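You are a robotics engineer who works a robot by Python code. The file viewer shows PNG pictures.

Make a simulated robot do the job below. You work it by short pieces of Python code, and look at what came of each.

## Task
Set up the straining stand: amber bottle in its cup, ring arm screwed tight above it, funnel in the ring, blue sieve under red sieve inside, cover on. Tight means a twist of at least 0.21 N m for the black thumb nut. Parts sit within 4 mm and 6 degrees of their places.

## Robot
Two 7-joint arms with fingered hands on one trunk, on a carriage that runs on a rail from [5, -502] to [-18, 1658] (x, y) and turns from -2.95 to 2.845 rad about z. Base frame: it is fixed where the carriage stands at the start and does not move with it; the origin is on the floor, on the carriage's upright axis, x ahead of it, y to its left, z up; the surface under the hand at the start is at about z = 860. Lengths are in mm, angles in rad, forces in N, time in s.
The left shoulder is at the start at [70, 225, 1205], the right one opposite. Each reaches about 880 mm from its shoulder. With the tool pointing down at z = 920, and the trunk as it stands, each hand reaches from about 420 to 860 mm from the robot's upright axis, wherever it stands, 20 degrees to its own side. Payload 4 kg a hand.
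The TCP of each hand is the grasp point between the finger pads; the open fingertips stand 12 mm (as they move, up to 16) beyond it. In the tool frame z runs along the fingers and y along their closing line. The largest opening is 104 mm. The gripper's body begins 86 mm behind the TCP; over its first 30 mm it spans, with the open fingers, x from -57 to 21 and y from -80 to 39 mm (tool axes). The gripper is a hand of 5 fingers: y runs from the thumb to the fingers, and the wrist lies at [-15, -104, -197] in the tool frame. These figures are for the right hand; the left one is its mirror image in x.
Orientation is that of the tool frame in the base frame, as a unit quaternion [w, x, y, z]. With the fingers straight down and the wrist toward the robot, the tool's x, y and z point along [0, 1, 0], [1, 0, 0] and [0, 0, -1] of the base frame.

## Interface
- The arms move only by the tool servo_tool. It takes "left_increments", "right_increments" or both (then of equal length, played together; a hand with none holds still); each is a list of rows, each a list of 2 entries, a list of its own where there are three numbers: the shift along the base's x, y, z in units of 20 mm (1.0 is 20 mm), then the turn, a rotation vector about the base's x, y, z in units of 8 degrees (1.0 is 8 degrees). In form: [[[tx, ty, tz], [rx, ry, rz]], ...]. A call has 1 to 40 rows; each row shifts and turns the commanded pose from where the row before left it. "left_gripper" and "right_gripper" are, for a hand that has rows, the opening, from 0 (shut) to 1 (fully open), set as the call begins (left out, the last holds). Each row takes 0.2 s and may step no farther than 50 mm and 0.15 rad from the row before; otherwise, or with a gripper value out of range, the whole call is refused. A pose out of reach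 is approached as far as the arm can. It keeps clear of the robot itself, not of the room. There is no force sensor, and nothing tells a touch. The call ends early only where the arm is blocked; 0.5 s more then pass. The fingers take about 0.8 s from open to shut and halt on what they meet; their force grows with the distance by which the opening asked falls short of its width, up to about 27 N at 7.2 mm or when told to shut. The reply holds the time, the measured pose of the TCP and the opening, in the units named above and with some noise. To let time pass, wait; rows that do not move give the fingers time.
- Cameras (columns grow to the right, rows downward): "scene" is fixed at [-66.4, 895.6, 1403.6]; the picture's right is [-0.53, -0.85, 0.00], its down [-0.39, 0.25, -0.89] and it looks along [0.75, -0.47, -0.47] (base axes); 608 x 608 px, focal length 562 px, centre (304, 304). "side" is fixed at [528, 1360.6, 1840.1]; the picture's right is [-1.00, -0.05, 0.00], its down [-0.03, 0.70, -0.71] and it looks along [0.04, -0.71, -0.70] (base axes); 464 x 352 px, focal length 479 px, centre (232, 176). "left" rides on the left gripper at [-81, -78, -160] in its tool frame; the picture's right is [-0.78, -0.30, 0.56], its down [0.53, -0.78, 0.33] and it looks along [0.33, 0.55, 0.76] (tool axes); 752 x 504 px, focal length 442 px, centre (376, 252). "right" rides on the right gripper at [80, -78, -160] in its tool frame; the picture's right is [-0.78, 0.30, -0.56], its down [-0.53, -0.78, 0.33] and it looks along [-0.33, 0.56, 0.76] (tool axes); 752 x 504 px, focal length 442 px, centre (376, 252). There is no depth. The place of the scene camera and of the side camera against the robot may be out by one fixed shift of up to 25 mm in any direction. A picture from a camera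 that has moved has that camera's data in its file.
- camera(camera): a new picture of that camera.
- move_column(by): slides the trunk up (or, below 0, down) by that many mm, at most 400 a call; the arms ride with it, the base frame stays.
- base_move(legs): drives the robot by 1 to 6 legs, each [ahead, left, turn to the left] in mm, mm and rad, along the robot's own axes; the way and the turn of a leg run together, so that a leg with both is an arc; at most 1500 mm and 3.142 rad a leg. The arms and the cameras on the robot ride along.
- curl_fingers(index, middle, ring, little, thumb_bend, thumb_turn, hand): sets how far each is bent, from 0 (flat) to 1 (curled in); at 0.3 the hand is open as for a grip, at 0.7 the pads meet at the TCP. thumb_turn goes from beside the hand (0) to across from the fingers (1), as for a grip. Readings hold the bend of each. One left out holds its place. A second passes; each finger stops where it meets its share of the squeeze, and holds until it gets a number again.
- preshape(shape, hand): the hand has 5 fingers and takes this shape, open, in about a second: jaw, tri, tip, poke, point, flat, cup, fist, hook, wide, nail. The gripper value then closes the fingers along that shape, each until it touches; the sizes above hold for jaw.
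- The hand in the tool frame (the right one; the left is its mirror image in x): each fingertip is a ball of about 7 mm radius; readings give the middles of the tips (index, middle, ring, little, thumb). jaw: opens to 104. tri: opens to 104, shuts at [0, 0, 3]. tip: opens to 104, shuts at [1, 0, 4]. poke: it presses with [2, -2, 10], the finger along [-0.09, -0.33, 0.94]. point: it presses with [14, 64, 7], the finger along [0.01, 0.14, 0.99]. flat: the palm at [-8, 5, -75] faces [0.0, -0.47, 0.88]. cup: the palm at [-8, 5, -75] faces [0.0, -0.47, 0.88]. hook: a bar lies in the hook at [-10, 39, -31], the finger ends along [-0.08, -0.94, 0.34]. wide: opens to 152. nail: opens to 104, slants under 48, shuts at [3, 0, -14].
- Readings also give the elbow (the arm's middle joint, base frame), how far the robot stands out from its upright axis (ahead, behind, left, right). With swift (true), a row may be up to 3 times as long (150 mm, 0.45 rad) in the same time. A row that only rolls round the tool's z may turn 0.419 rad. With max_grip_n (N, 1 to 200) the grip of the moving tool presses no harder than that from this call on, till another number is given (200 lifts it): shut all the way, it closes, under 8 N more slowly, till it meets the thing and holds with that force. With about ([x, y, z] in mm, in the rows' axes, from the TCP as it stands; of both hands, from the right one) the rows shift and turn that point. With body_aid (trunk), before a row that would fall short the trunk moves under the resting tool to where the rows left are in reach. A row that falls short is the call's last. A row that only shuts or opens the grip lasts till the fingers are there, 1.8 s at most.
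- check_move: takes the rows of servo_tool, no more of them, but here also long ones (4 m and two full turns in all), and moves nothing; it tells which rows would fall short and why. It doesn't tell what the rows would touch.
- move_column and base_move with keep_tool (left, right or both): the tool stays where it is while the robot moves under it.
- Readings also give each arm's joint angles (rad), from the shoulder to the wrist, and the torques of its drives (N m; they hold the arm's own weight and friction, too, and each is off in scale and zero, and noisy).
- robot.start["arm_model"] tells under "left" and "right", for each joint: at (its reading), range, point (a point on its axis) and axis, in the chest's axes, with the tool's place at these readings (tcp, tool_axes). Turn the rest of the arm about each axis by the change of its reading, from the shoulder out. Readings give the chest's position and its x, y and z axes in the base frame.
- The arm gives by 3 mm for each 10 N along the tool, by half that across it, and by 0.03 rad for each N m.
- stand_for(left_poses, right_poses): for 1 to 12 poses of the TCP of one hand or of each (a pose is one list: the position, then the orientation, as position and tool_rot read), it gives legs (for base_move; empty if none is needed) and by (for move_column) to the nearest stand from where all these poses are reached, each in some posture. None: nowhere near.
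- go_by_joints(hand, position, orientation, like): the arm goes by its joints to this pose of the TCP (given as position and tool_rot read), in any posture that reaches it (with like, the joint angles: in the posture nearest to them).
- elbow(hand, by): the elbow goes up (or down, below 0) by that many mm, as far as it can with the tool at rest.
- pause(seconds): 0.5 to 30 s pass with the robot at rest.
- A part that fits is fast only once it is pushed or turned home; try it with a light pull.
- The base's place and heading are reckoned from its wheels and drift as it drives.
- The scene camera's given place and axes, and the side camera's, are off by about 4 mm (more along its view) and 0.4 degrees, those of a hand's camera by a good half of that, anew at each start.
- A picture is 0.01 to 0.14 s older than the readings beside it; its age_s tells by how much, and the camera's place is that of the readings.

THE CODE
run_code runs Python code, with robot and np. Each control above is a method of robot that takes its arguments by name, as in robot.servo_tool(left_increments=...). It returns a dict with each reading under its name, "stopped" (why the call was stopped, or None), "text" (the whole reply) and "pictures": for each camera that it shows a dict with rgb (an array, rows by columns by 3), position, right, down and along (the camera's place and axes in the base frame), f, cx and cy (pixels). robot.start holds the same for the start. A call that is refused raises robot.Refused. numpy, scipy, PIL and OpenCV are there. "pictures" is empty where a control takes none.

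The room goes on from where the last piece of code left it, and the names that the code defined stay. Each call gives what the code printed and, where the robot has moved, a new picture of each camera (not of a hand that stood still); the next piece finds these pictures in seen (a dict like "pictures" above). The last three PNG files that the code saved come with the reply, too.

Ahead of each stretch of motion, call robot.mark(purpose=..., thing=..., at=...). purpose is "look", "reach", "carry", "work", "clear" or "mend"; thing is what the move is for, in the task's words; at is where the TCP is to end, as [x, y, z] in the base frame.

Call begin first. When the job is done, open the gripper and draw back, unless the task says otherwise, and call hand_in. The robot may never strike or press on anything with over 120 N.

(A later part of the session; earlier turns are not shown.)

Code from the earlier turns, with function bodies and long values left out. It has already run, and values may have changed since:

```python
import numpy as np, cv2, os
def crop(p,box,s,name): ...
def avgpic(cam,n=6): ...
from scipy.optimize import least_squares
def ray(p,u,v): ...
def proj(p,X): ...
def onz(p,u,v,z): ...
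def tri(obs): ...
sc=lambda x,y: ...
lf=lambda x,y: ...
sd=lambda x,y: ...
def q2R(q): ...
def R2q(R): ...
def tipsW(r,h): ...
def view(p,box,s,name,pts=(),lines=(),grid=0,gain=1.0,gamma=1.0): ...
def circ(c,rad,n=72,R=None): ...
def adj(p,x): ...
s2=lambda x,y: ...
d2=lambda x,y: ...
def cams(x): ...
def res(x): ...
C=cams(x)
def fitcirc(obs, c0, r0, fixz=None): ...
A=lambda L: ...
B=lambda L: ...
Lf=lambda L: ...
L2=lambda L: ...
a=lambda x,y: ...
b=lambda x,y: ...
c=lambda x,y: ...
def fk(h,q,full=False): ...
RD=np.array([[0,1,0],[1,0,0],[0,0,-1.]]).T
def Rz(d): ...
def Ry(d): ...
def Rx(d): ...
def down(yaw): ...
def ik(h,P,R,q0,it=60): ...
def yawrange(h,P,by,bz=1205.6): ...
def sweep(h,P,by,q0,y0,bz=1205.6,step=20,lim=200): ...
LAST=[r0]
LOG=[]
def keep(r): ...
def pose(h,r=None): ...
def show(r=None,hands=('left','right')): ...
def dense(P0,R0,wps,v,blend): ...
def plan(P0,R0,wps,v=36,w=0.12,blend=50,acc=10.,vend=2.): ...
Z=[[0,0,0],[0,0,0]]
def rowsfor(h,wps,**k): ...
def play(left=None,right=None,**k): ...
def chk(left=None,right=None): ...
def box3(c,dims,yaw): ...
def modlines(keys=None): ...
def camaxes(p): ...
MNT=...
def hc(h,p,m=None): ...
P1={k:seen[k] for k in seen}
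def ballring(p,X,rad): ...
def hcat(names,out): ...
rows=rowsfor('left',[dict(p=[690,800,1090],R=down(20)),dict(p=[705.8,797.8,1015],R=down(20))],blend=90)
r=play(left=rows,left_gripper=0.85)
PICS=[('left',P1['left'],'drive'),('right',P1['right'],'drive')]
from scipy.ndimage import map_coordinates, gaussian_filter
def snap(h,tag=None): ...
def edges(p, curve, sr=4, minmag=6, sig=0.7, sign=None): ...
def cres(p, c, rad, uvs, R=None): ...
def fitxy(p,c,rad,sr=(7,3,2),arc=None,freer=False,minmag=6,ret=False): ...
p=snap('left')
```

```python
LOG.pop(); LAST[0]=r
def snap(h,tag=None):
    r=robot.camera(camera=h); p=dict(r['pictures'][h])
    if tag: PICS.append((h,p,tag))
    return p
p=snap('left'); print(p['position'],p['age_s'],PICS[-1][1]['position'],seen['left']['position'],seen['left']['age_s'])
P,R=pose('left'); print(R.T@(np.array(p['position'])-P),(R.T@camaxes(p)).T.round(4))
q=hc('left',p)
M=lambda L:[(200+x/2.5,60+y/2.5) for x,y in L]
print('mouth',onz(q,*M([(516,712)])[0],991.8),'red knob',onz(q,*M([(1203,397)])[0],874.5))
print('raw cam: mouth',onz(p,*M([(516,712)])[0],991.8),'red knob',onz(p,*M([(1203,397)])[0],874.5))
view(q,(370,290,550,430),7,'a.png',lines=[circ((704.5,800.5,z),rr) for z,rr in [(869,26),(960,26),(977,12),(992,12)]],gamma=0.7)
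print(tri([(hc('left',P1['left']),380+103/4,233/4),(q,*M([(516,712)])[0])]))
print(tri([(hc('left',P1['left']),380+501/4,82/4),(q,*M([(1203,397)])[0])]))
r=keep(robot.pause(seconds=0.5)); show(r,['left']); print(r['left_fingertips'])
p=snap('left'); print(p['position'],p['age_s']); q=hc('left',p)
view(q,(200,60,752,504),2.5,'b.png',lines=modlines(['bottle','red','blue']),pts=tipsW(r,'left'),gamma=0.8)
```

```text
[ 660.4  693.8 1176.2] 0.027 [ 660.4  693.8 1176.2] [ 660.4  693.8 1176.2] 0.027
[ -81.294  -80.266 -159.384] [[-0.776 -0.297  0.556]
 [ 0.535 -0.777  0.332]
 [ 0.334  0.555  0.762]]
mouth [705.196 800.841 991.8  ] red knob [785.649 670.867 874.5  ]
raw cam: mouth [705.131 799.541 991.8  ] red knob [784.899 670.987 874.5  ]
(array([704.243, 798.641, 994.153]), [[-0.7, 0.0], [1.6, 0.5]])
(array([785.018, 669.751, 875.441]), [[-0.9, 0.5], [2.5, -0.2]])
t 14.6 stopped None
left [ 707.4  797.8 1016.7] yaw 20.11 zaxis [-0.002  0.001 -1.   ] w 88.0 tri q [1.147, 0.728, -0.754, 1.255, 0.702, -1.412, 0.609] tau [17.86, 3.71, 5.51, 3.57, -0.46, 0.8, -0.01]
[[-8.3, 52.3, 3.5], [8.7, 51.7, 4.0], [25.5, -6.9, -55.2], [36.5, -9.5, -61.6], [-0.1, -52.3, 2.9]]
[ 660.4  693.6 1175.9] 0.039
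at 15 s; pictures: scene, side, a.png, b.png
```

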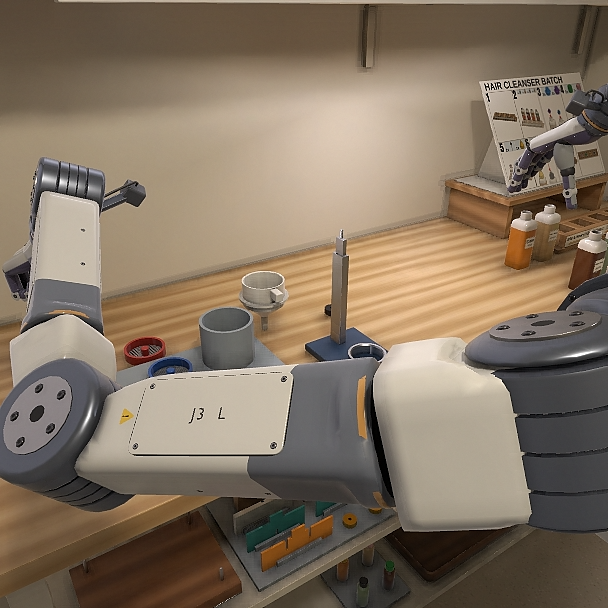

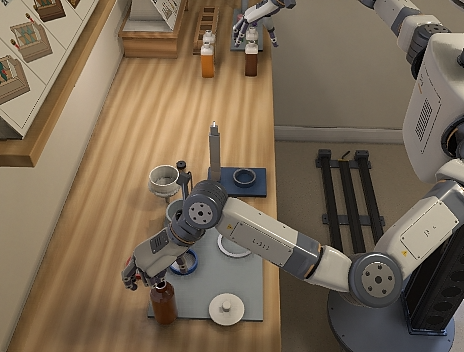

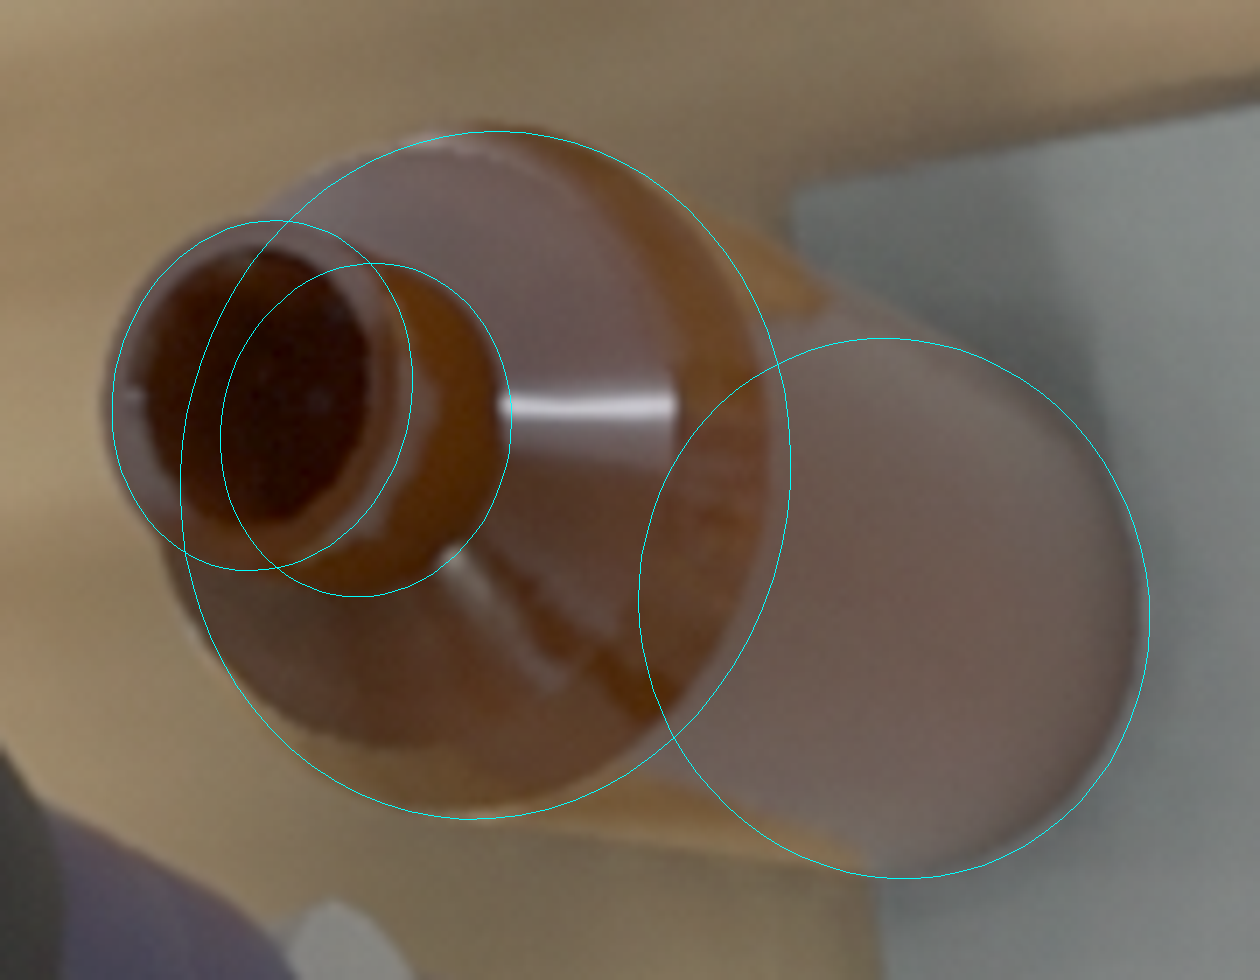

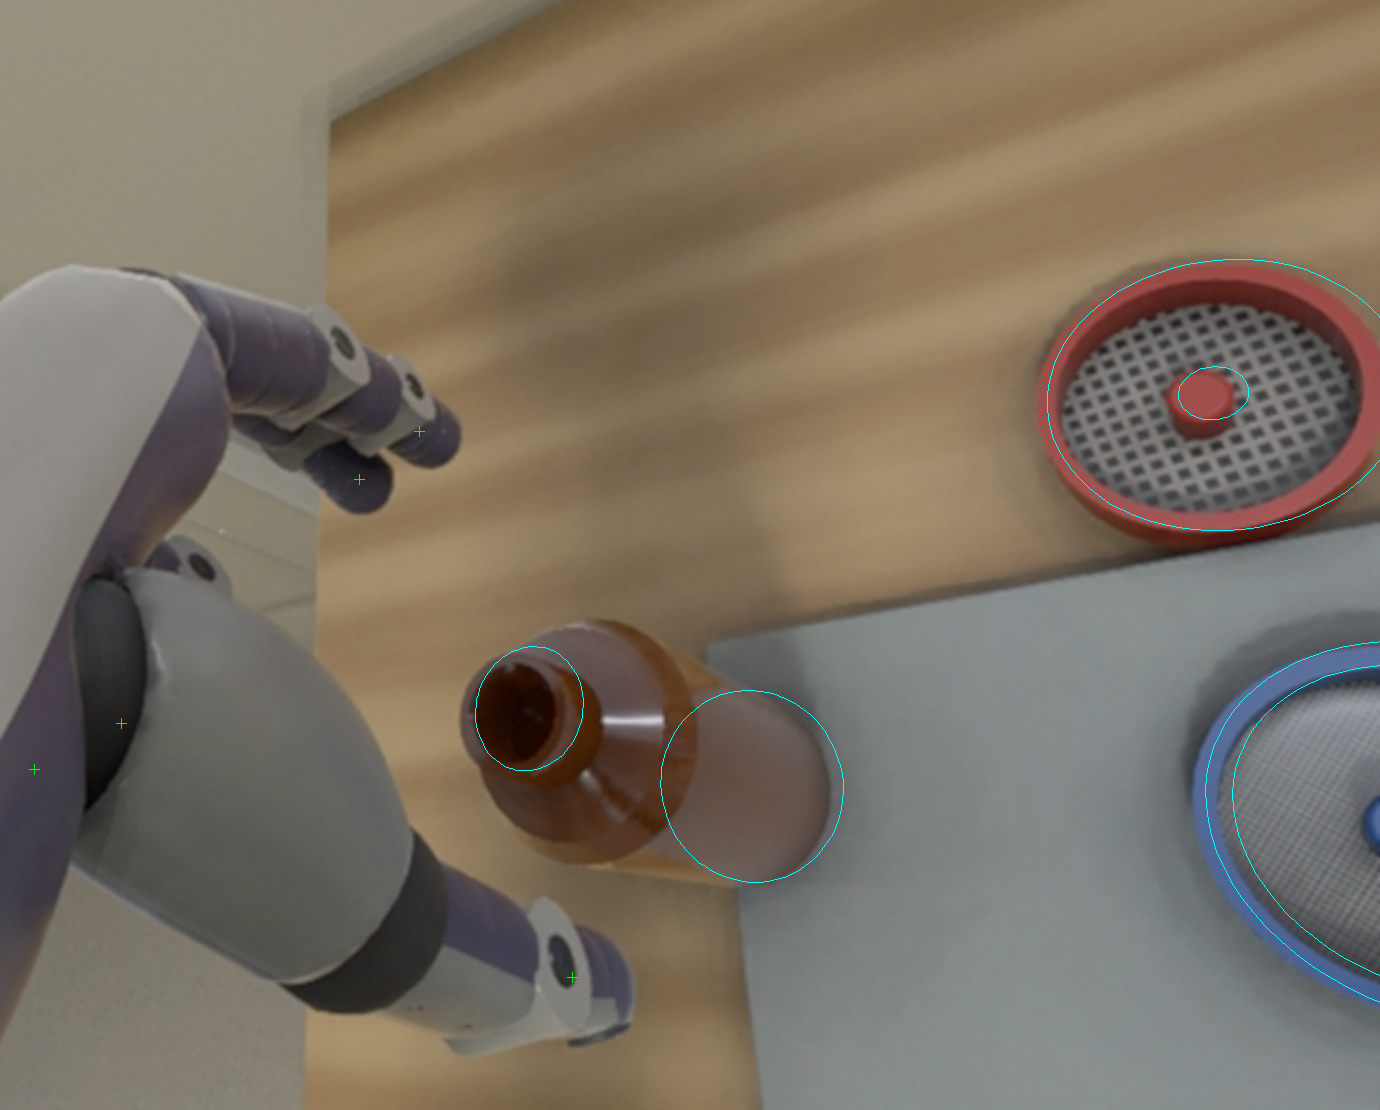

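```python
def orth(M_):
    U,_,Vt=np.linalg.svd(M_); return U@Vt
MAX={'left':orth(np.array([[-0.7757,-0.297,0.557],[0.5355,-0.7765,0.332],[0.334,0.5555,0.7615]]).T),
     'right':orth(np.array([[-0.7757,0.297,-0.557],[-0.5355,-0.7765,0.332],[-0.334,0.5555,0.7615]]).T)}
MPOS={'left':np.array([-80.6,-78,-159.6]),'right':np.array([80.4,-78,-159.6])}
MNT['left']=np.array([-1.2,0.9,-1.0,0.001,0,-0.001])
def cpose(h,p=None):
    p=p or snap(h); R=orth(camaxes(p))@MAX[h].T; return np.array(p['position'])-R@MPOS[h],R
def rowsfor(h,wps,**k):
    P,R=cpose(h); return plan(P,R,wps,**k)
def cshow(h):
    P,R=cpose(h); D=R@RD.T; print(h,'cam-derived',P.round(2),'yaw %.2f'%np.degrees(np.arctan2(D[1,0],D[0,0])),'z',R[:,2].round(4))
cshow('left'); p=snap('left'); q=hc('left',p)
b=onz(q,*M([(515,712)])[0],991.8); print(b)
robot.mark(purpose='reach',thing='amber bottle',at=[b[0],b[1],953])
rows=rowsfor('left',[dict(p=[b[0],b[1],995],R=down(20)),dict(p=[b[0],b[1],953],R=down(20))],v=16,blend=15,acc=6)
r=play(left=rows,left_gripper=0.72); show(r,['left']); cshow('left')
p=snap('left','atbottle'); q=hc('left',p); P,R=cpose('left',p)
view(q,(220,150,600,504),3.2,'a.png',lines=[circ((P[0],P[1],z),rr) for z,rr in [(869,26),(962,26),(977,12),(992,12)]],pts=P+np.array(r['left_fingertips'])@R.T,gamma=0.7)
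```

```text
left cam-derived [ 705.39  796.37 1016.32] yaw 20.13 z [-0.003  0.002 -1.   ]
[704.477 800.677 991.8  ]
t 16.5 stopped None
left [706.1 802.6 953.4] yaw 19.70 zaxis [ 0.003 -0.002 -1.   ] w 75.7 tri q [1.03, 0.733, -0.752, 1.237, 0.674, -1.281, 0.621] tau [17.6, 5.14, 5.92, 4.51, -0.38, 0.88, -0.05]
left cam-derived [707.13 801.11 951.76] yaw 19.68 z [ 0.005 -0.003 -1.   ]
at 16 s; pictures: scene, left, side, a.png
```

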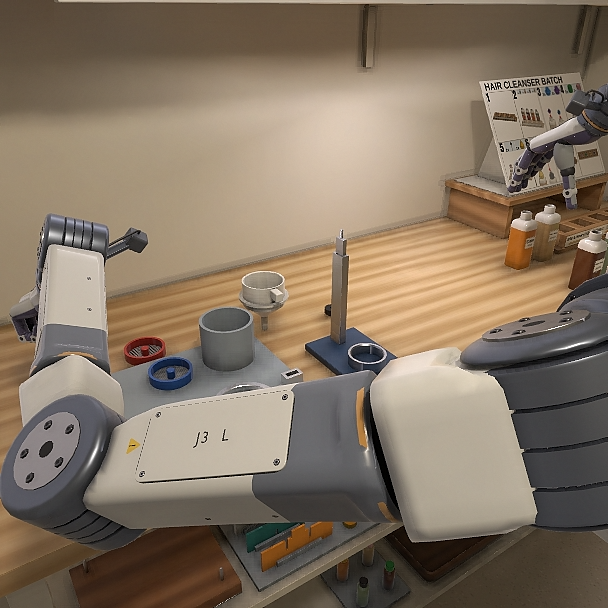

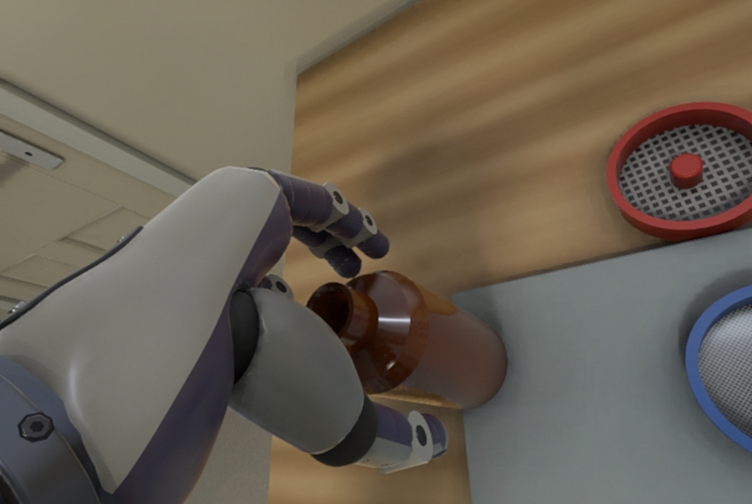

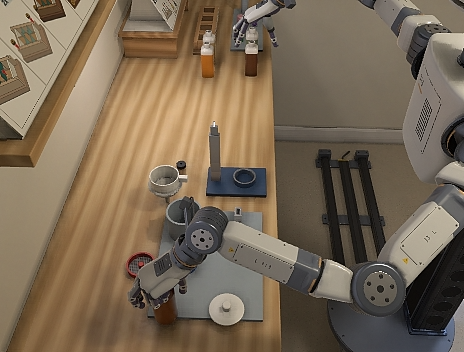

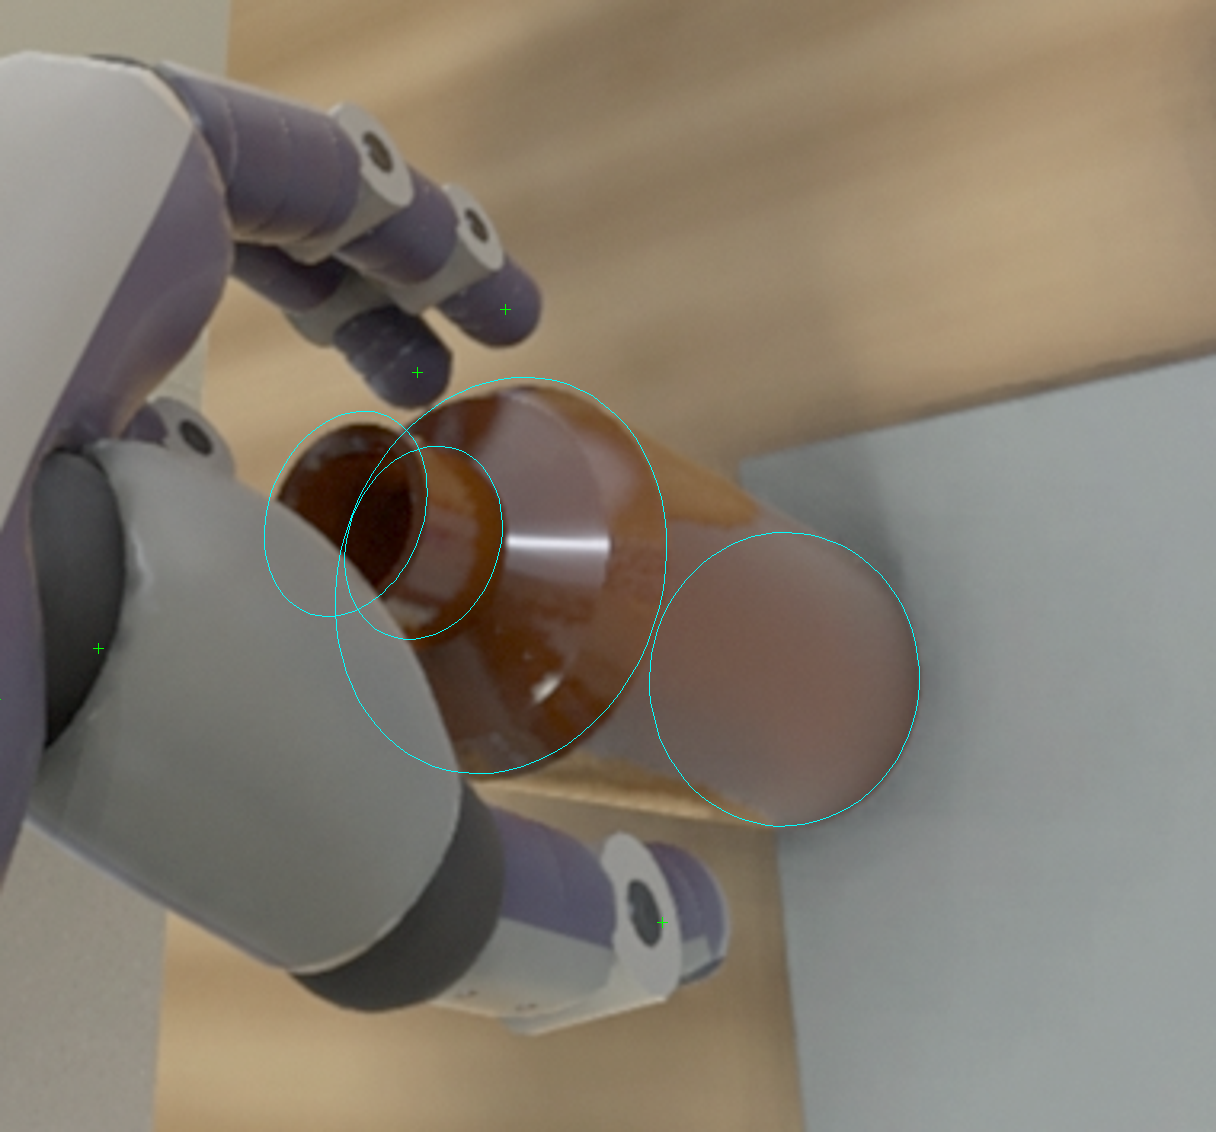

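```python
r=play(left=[Z],left_gripper=0.0,max_grip_n=18); show(r,['left']); print(r['left_fingertips'])
w=r['left_grip_width']
if 44<w<60:
    robot.mark(purpose='carry',thing='amber bottle',at=[543.4,369.5,957])
    P,R=cpose('left')
    rows=plan(P,R,[dict(p=[P[0],P[1],1015],R=down(20),v=20,b=40),dict(p=[560,690,1020],R=down(28),b=80),dict(p=[541,375,1020],R=down(40),b=25),dict(p=[543,371,992],R=down(40),v=12)],v=36)
    c=chk(left=rows)
```

```text
t 18.2 stopped None
left [706.  802.7 953.9] yaw 19.79 zaxis [ 0.  0. -1.] w 47.0 tri q [1.031, 0.731, -0.754, 1.237, 0.672, -1.286, 0.623] tau [17.27, 4.85, 5.5, 3.78, -0.43, 0.72, 0.0]
[[-8.8, 27.5, 5.5], [8.9, 29.5, 3.9], [25.5, -6.9, -55.2], [36.9, -8.1, -60.1], [0.6, -36.3, 3.6]]
21 rows: every row is in reach
left fingertips at the last pose, as now bent (base frame): [[569.0, 383.0, 989.0], [559.0, 398.0, 990.0], [521.0, 387.0, 1049.0], [512.0, 395.0, 1055.0], [515.0, 349.0, 991.0]]
at 18 s; pictures: scene, left, side
```

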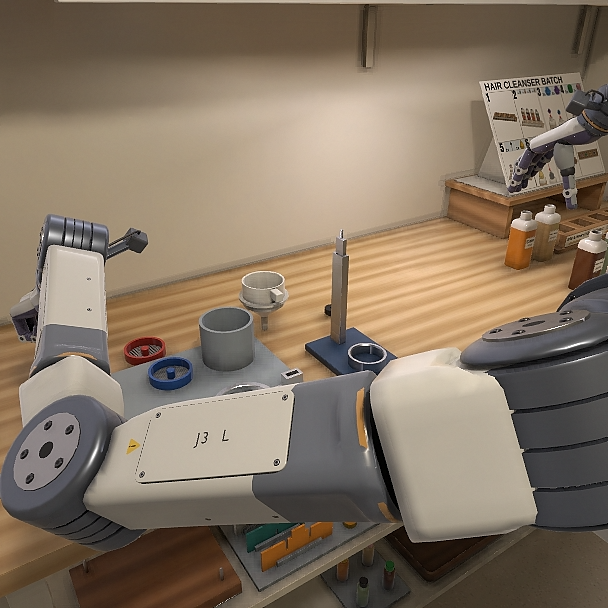

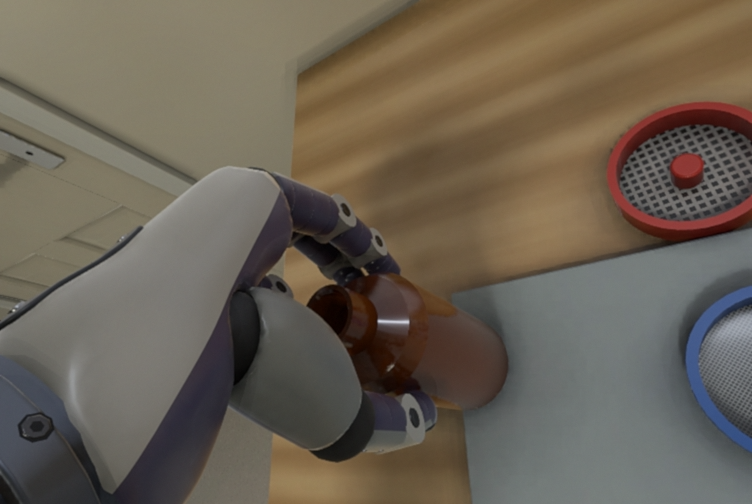

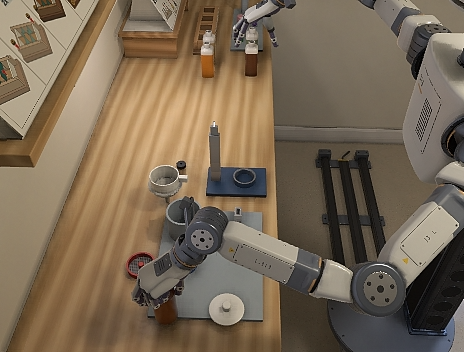

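```python
pg=snap('left','gripbottle')
r=play(left=rows); show(r,['left']); cshow('left')
p=snap('left','overcup'); q=hc('left',p); P,R=cpose('left',p)
view(q,(300,0,752,504),2.6,'a.png',lines=[circ((P[0],P[1],P[2]+z-952),rr) for z,rr in [(869,26),(962,26),(992,12)]]+modlines(['cup','nut','funnel']),gamma=0.7)
```

```text
t 22.9 stopped None
left [540.  371.7 992. ] yaw 39.95 zaxis [-0.001  0.003 -1.   ] w 41.3 tri q [1.595, 0.063, -1.655, 1.557, 1.059, -1.859, 2.128] tau [17.92, 0.69, 6.67, 0.2, -0.8, -0.59, 0.02]
left cam-derived [542.17 372.24 990.91] yaw 40.07 z [-0.001  0.003 -1.   ]
at 23 s; pictures: scene, left, side, a.png
```

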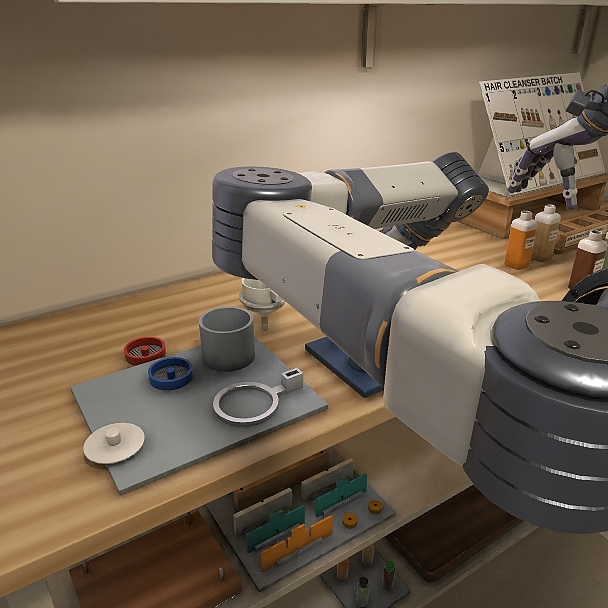

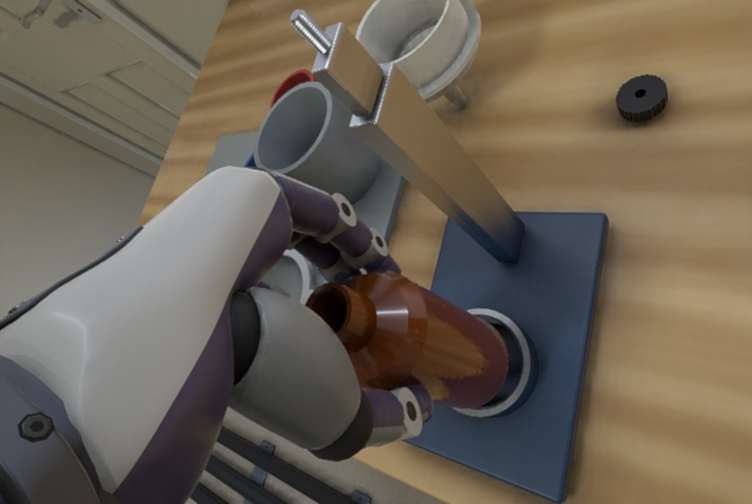

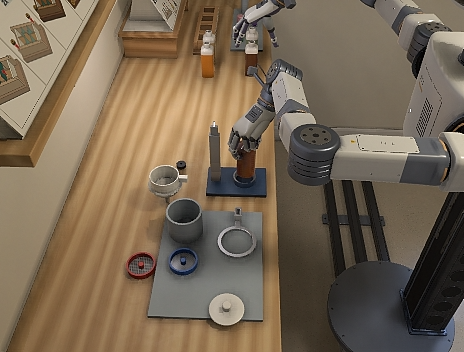

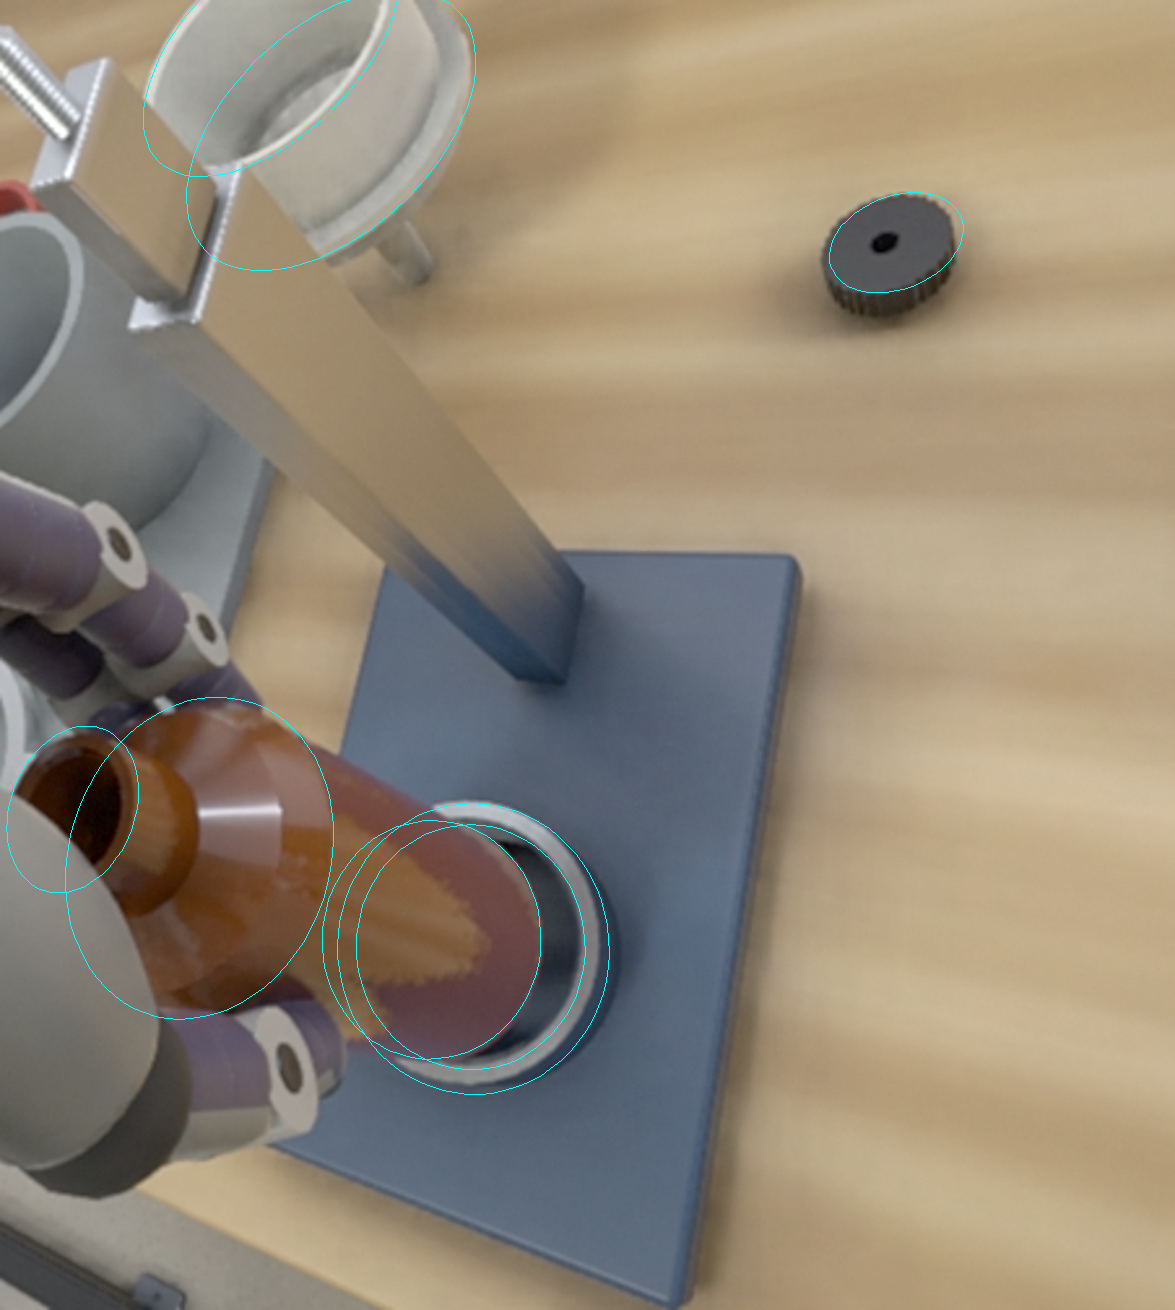

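```python
print(r['left_fingertips'],r['left_bend'])
zb=P[2]-83
xb,Eb=fitxy(q,(P[0],P[1],zb),26,sr=(4,3,2),arc=(-140,-20),ret=True,minmag=3); print('bottle base',xb,len(Eb))
xc,Ec=fitxy(q,(544,371,893.7),32.7,sr=(3,2),arc=(-170,20),ret=True,freer=True); print('cup out',xc,len(Ec))
xi,Ei=fitxy(q,(544,371,893.7),27.6,sr=(3,2),arc=(-160,0),ret=True,freer=True); print('cup in',xi,len(Ei))
view(q,(400,270,560,430),7,'a.png',lines=[circ((xb[0],xb[1],zb),26),circ((xc[0],xc[1],893.7),xc[2]),circ((xi[0],xi[1],893.7),xi[2])],gamma=0.7)
view(pg,(290,230,520,460),3,'b1.png',gamma=0.7); view(p,(290,230,520,460),3,'b2.png',gamma=0.7); hcat(['b1.png','b2.png'],'b.png')
view(q,(280,0,410,135),9,'c.png',grid=10)
```

```text
[[-9.1, 27.0, 4.5], [8.7, 26.7, 4.2], [25.4, -3.1, -65.3], [36.8, -4.4, -69.8], [-0.4, -31.7, 2.6]] [0.55, 0.55, 1.0, 1.0, 0.55, 1.0]
bottle base [541.517 371.707  26.001] 24
cup out [544.359 370.663  31.911] 38
cup in [544.276 370.784  28.123] 32
at 23 s; pictures: a.png, b.png, c.png
```

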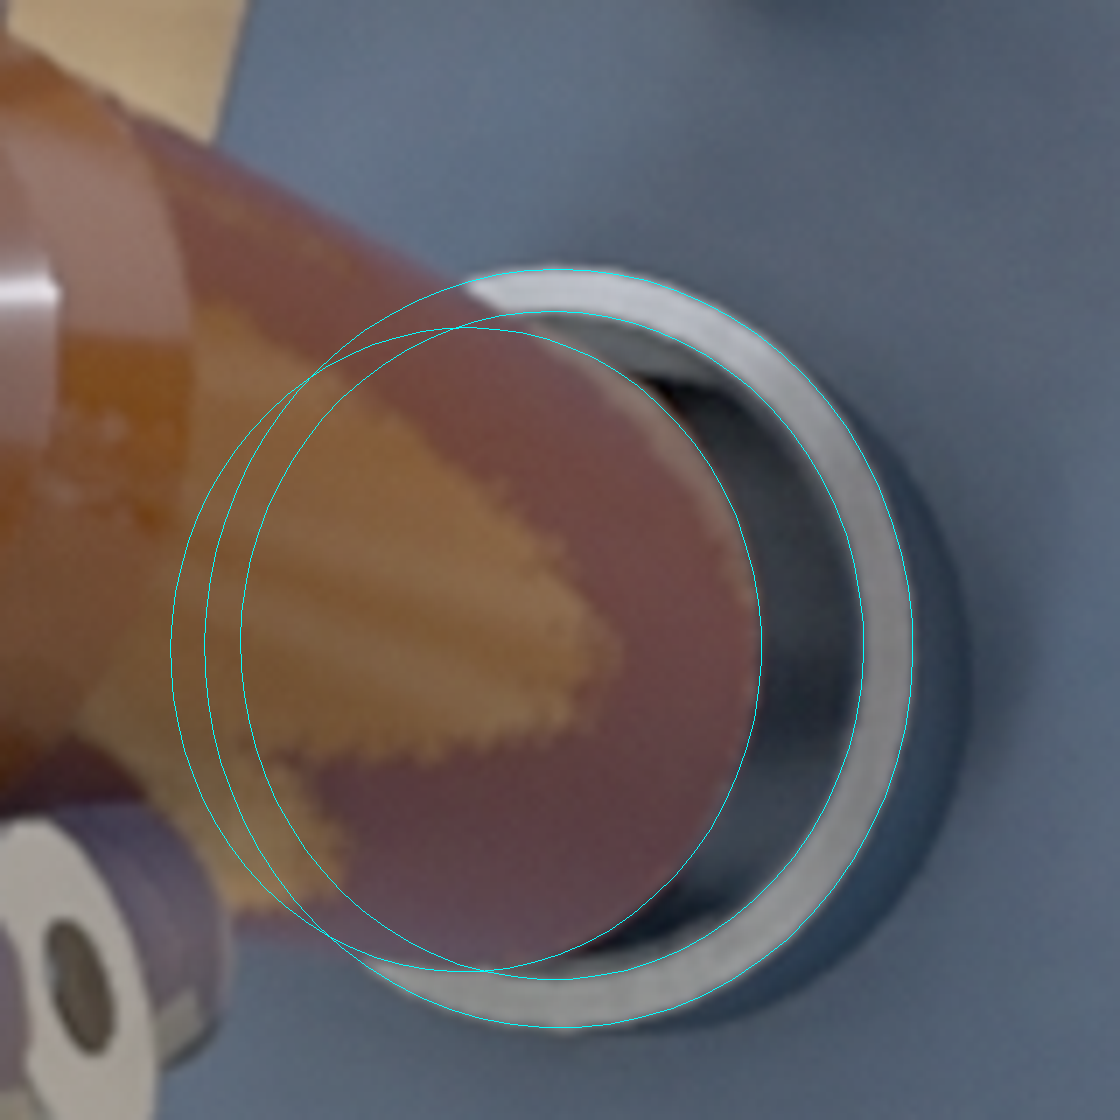

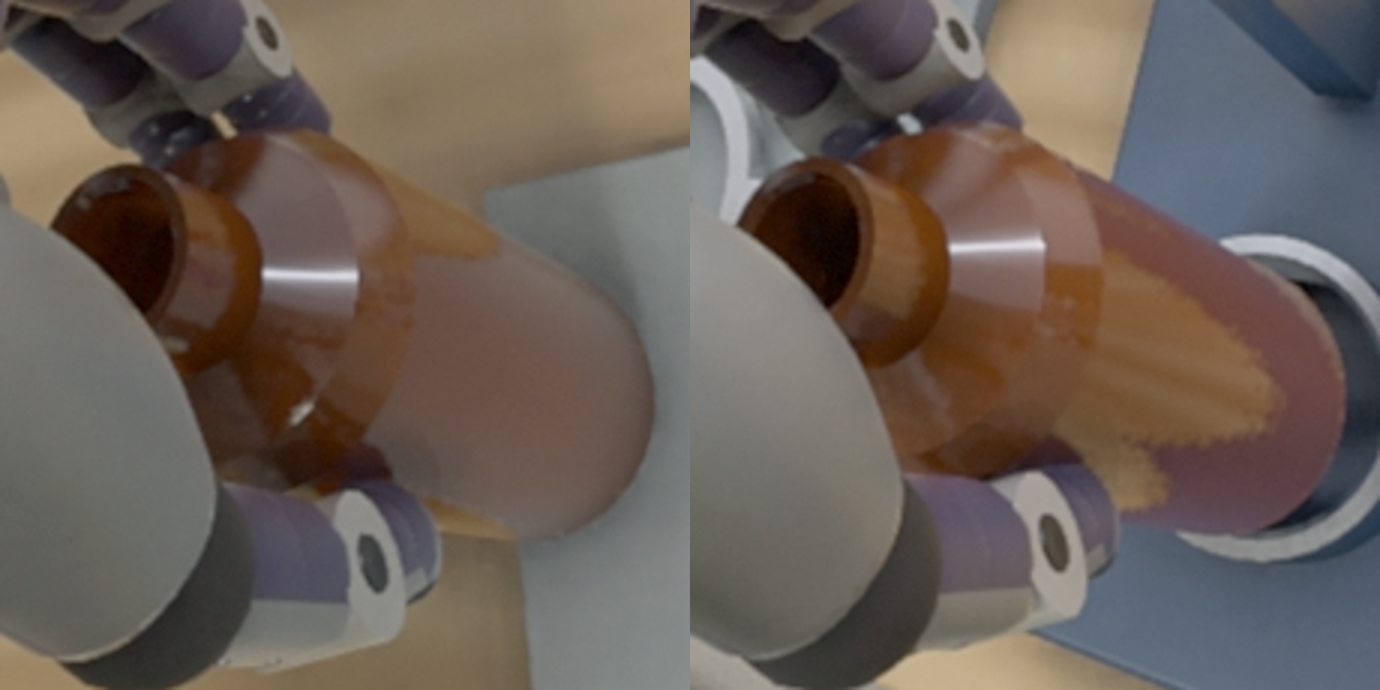

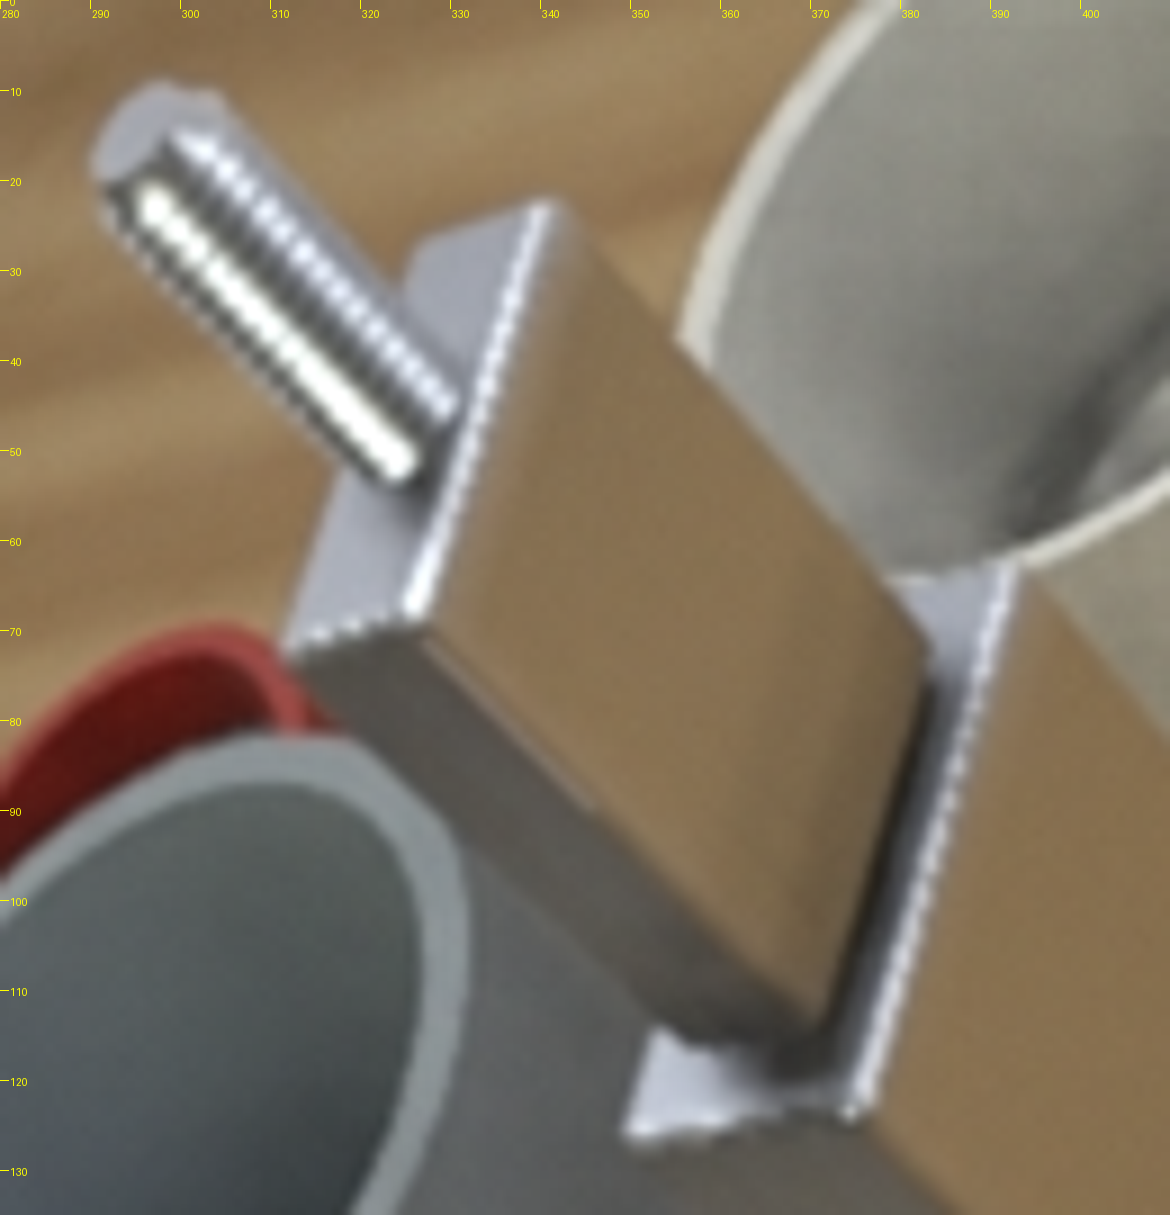

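```python
P,R=cpose('left',p)
T=P+[2.8,-1.0,0]
robot.mark(purpose='carry',thing='amber bottle',at=(T+[0,0,-34.5]).tolist())
rows=plan(P,R,[dict(p=T+[0,0,-5],b=2,v=4),dict(p=T+[0,0,-34.8],v=7)],acc=3)
r=play(left=rows); show(r,['left']); cshow('left')
p=snap('left','incup'); q=hc('left',p); P,R=cpose('left',p)
view(q,(290,200,600,460),4,'a.png',lines=[circ((544.3,370.7,z+873.5-869),rr) for z,rr in [(962,26),(977,12),(992,12)]]+[circ((544.3,370.7,893.7),32)],gamma=0.7)
```

```text
t 24.6 stopped None
left [545.5 370.1 959.3] yaw 39.95 zaxis [ 0.002  0.004 -1.   ] w 41.2 tri q [1.604, 0.042, -1.756, 1.527, 1.082, -1.765, 2.169] tau [17.26, 0.57, 6.1, 0.1, -0.82, -0.37, 0.09]
left cam-derived [544.26 370.19 957.23] yaw 40.02 z [ 0.     0.004 -1.   ]
at 25 s; pictures: scene, left, side, a.png
```

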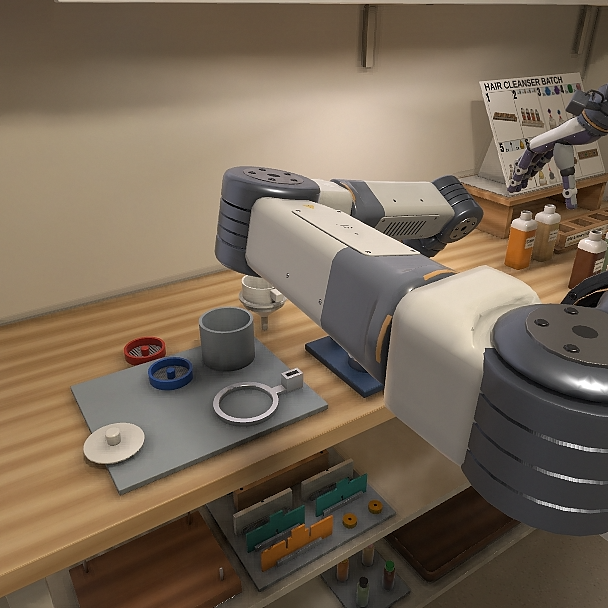

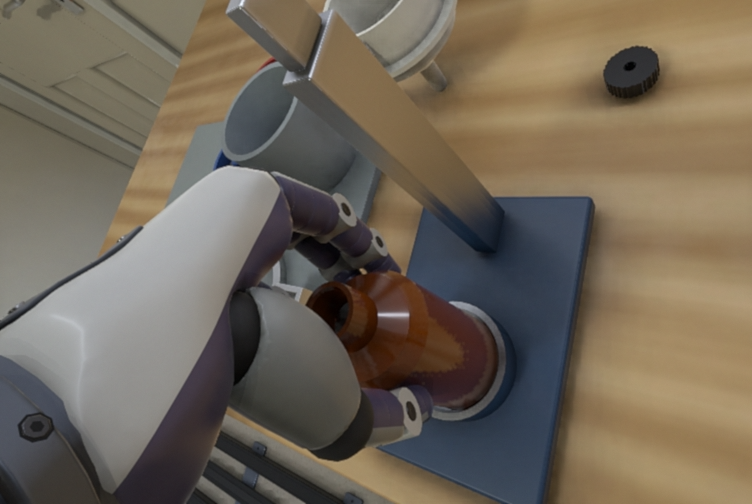

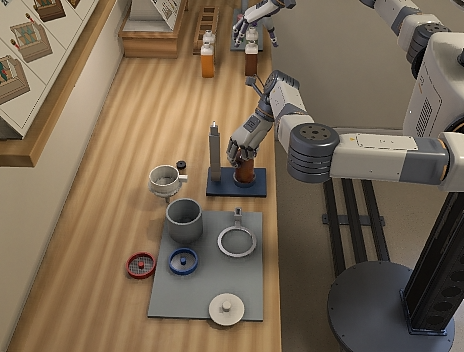

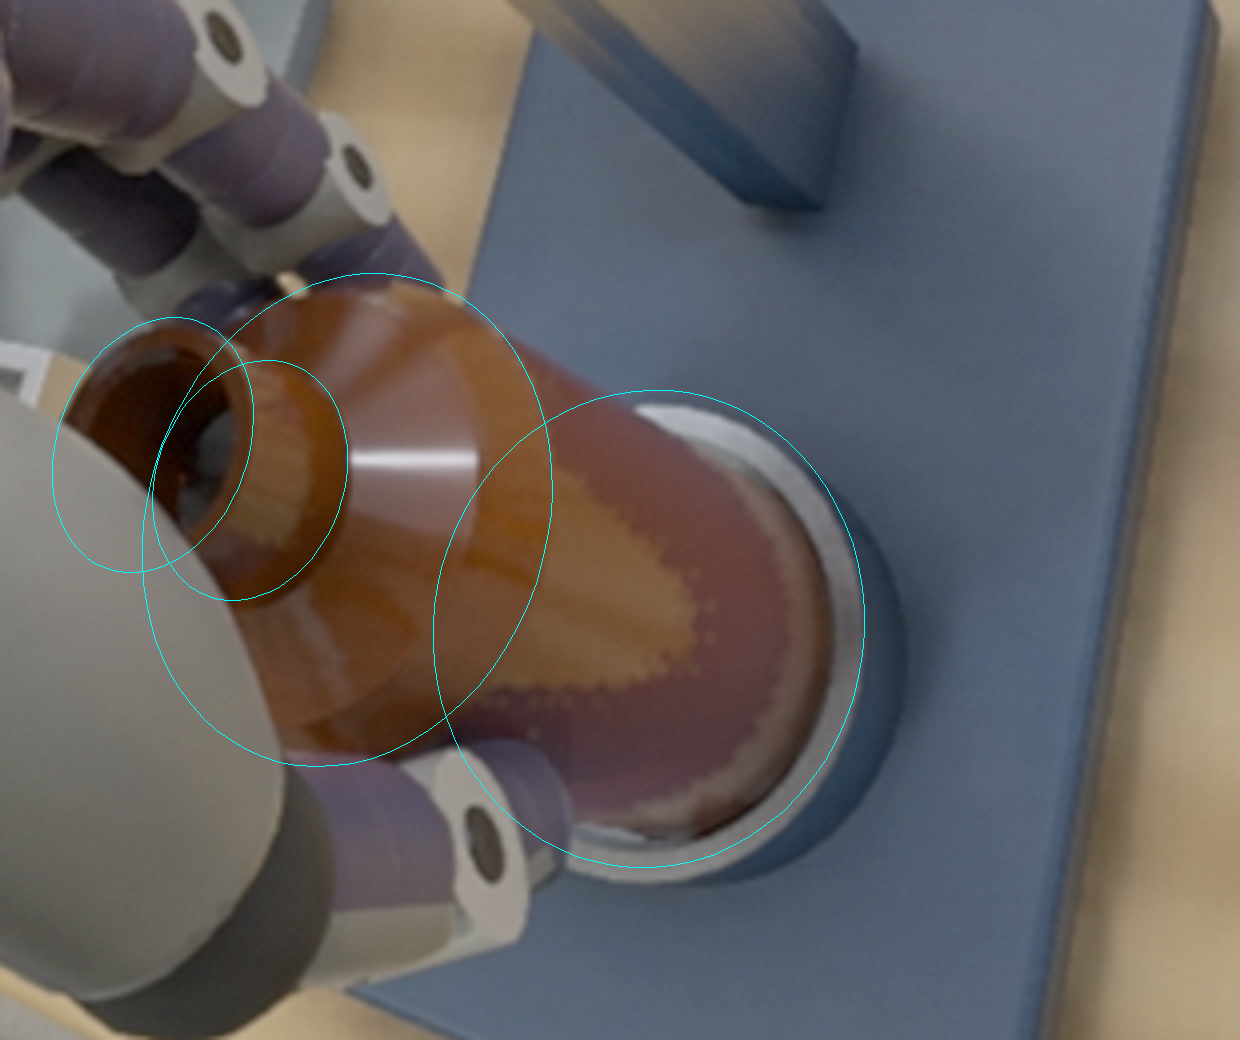

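```python
P,R=cpose('left')
robot.mark(purpose='clear',thing='amber bottle',at=[P[0],P[1],1025])
r=play(left=[Z,Z],left_gripper=0.66); print(r['left_grip_width'])
robot.mark(purpose='reach',thing='ring arm',at=[556,508.5,892])
rows=plan(P,R,[dict(p=[P[0],P[1],1035],R=R,v=22,b=18),dict(p=[545,480,1035],R=down(-30),b=50),dict(p=[556,508.5,985],R=down(-80),b=30),dict(p=[556,508.5,935],R=down(-89.3),v=20)],w=0.135)
c=chk(left=rows)
if 'every row' in c['text']:
    r=play(left=rows); r=keep(robot.preshape(shape='tip',hand='left')); show(r,['left']); cshow('left'); print(r['left_fingertips'])
    p=snap('left','prering'); q=hc('left',p); P,R=cpose('left',p)
    view(q,(200,0,752,504),2.4,'a.png',lines=modlines(['ring'])+box3((556,507.6,883),(30,18,28),90.7),pts=P+np.array(r['left_fingertips'])@R.T,gamma=0.8)
```

```text
69.6
24 rows: every row is in reach
left fingertips at the last pose, as now bent (base frame): [[549.0, 468.0, 933.0], [567.0, 468.0, 933.0], [582.0, 516.0, 995.0], [593.0, 518.0, 999.0], [556.0, 552.0, 934.0]]
t 32.1 stopped None
left [557.3 509.5 936.5] yaw -89.20 zaxis [-0.004 -0.002 -1.   ] w 102.9 tip q [1.433, 0.686, -1.573, 1.487, 1.979, -1.033, -0.922] tau [17.57, 1.06, 7.25, 0.74, 0.62, 0.59, 0.01]
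left cam-derived [559.34 509.54 936.67] yaw -89.19 z [-0.004 -0.003 -1.   ]
[[0.3, 58.1, 2.8], [8.9, -4.1, -43.1], [25.1, -7.1, -55.5], [36.1, -8.1, -62.2], [-0.5, -59.2, 1.9]]
at 32 s; pictures: scene, left, side, a.png
```

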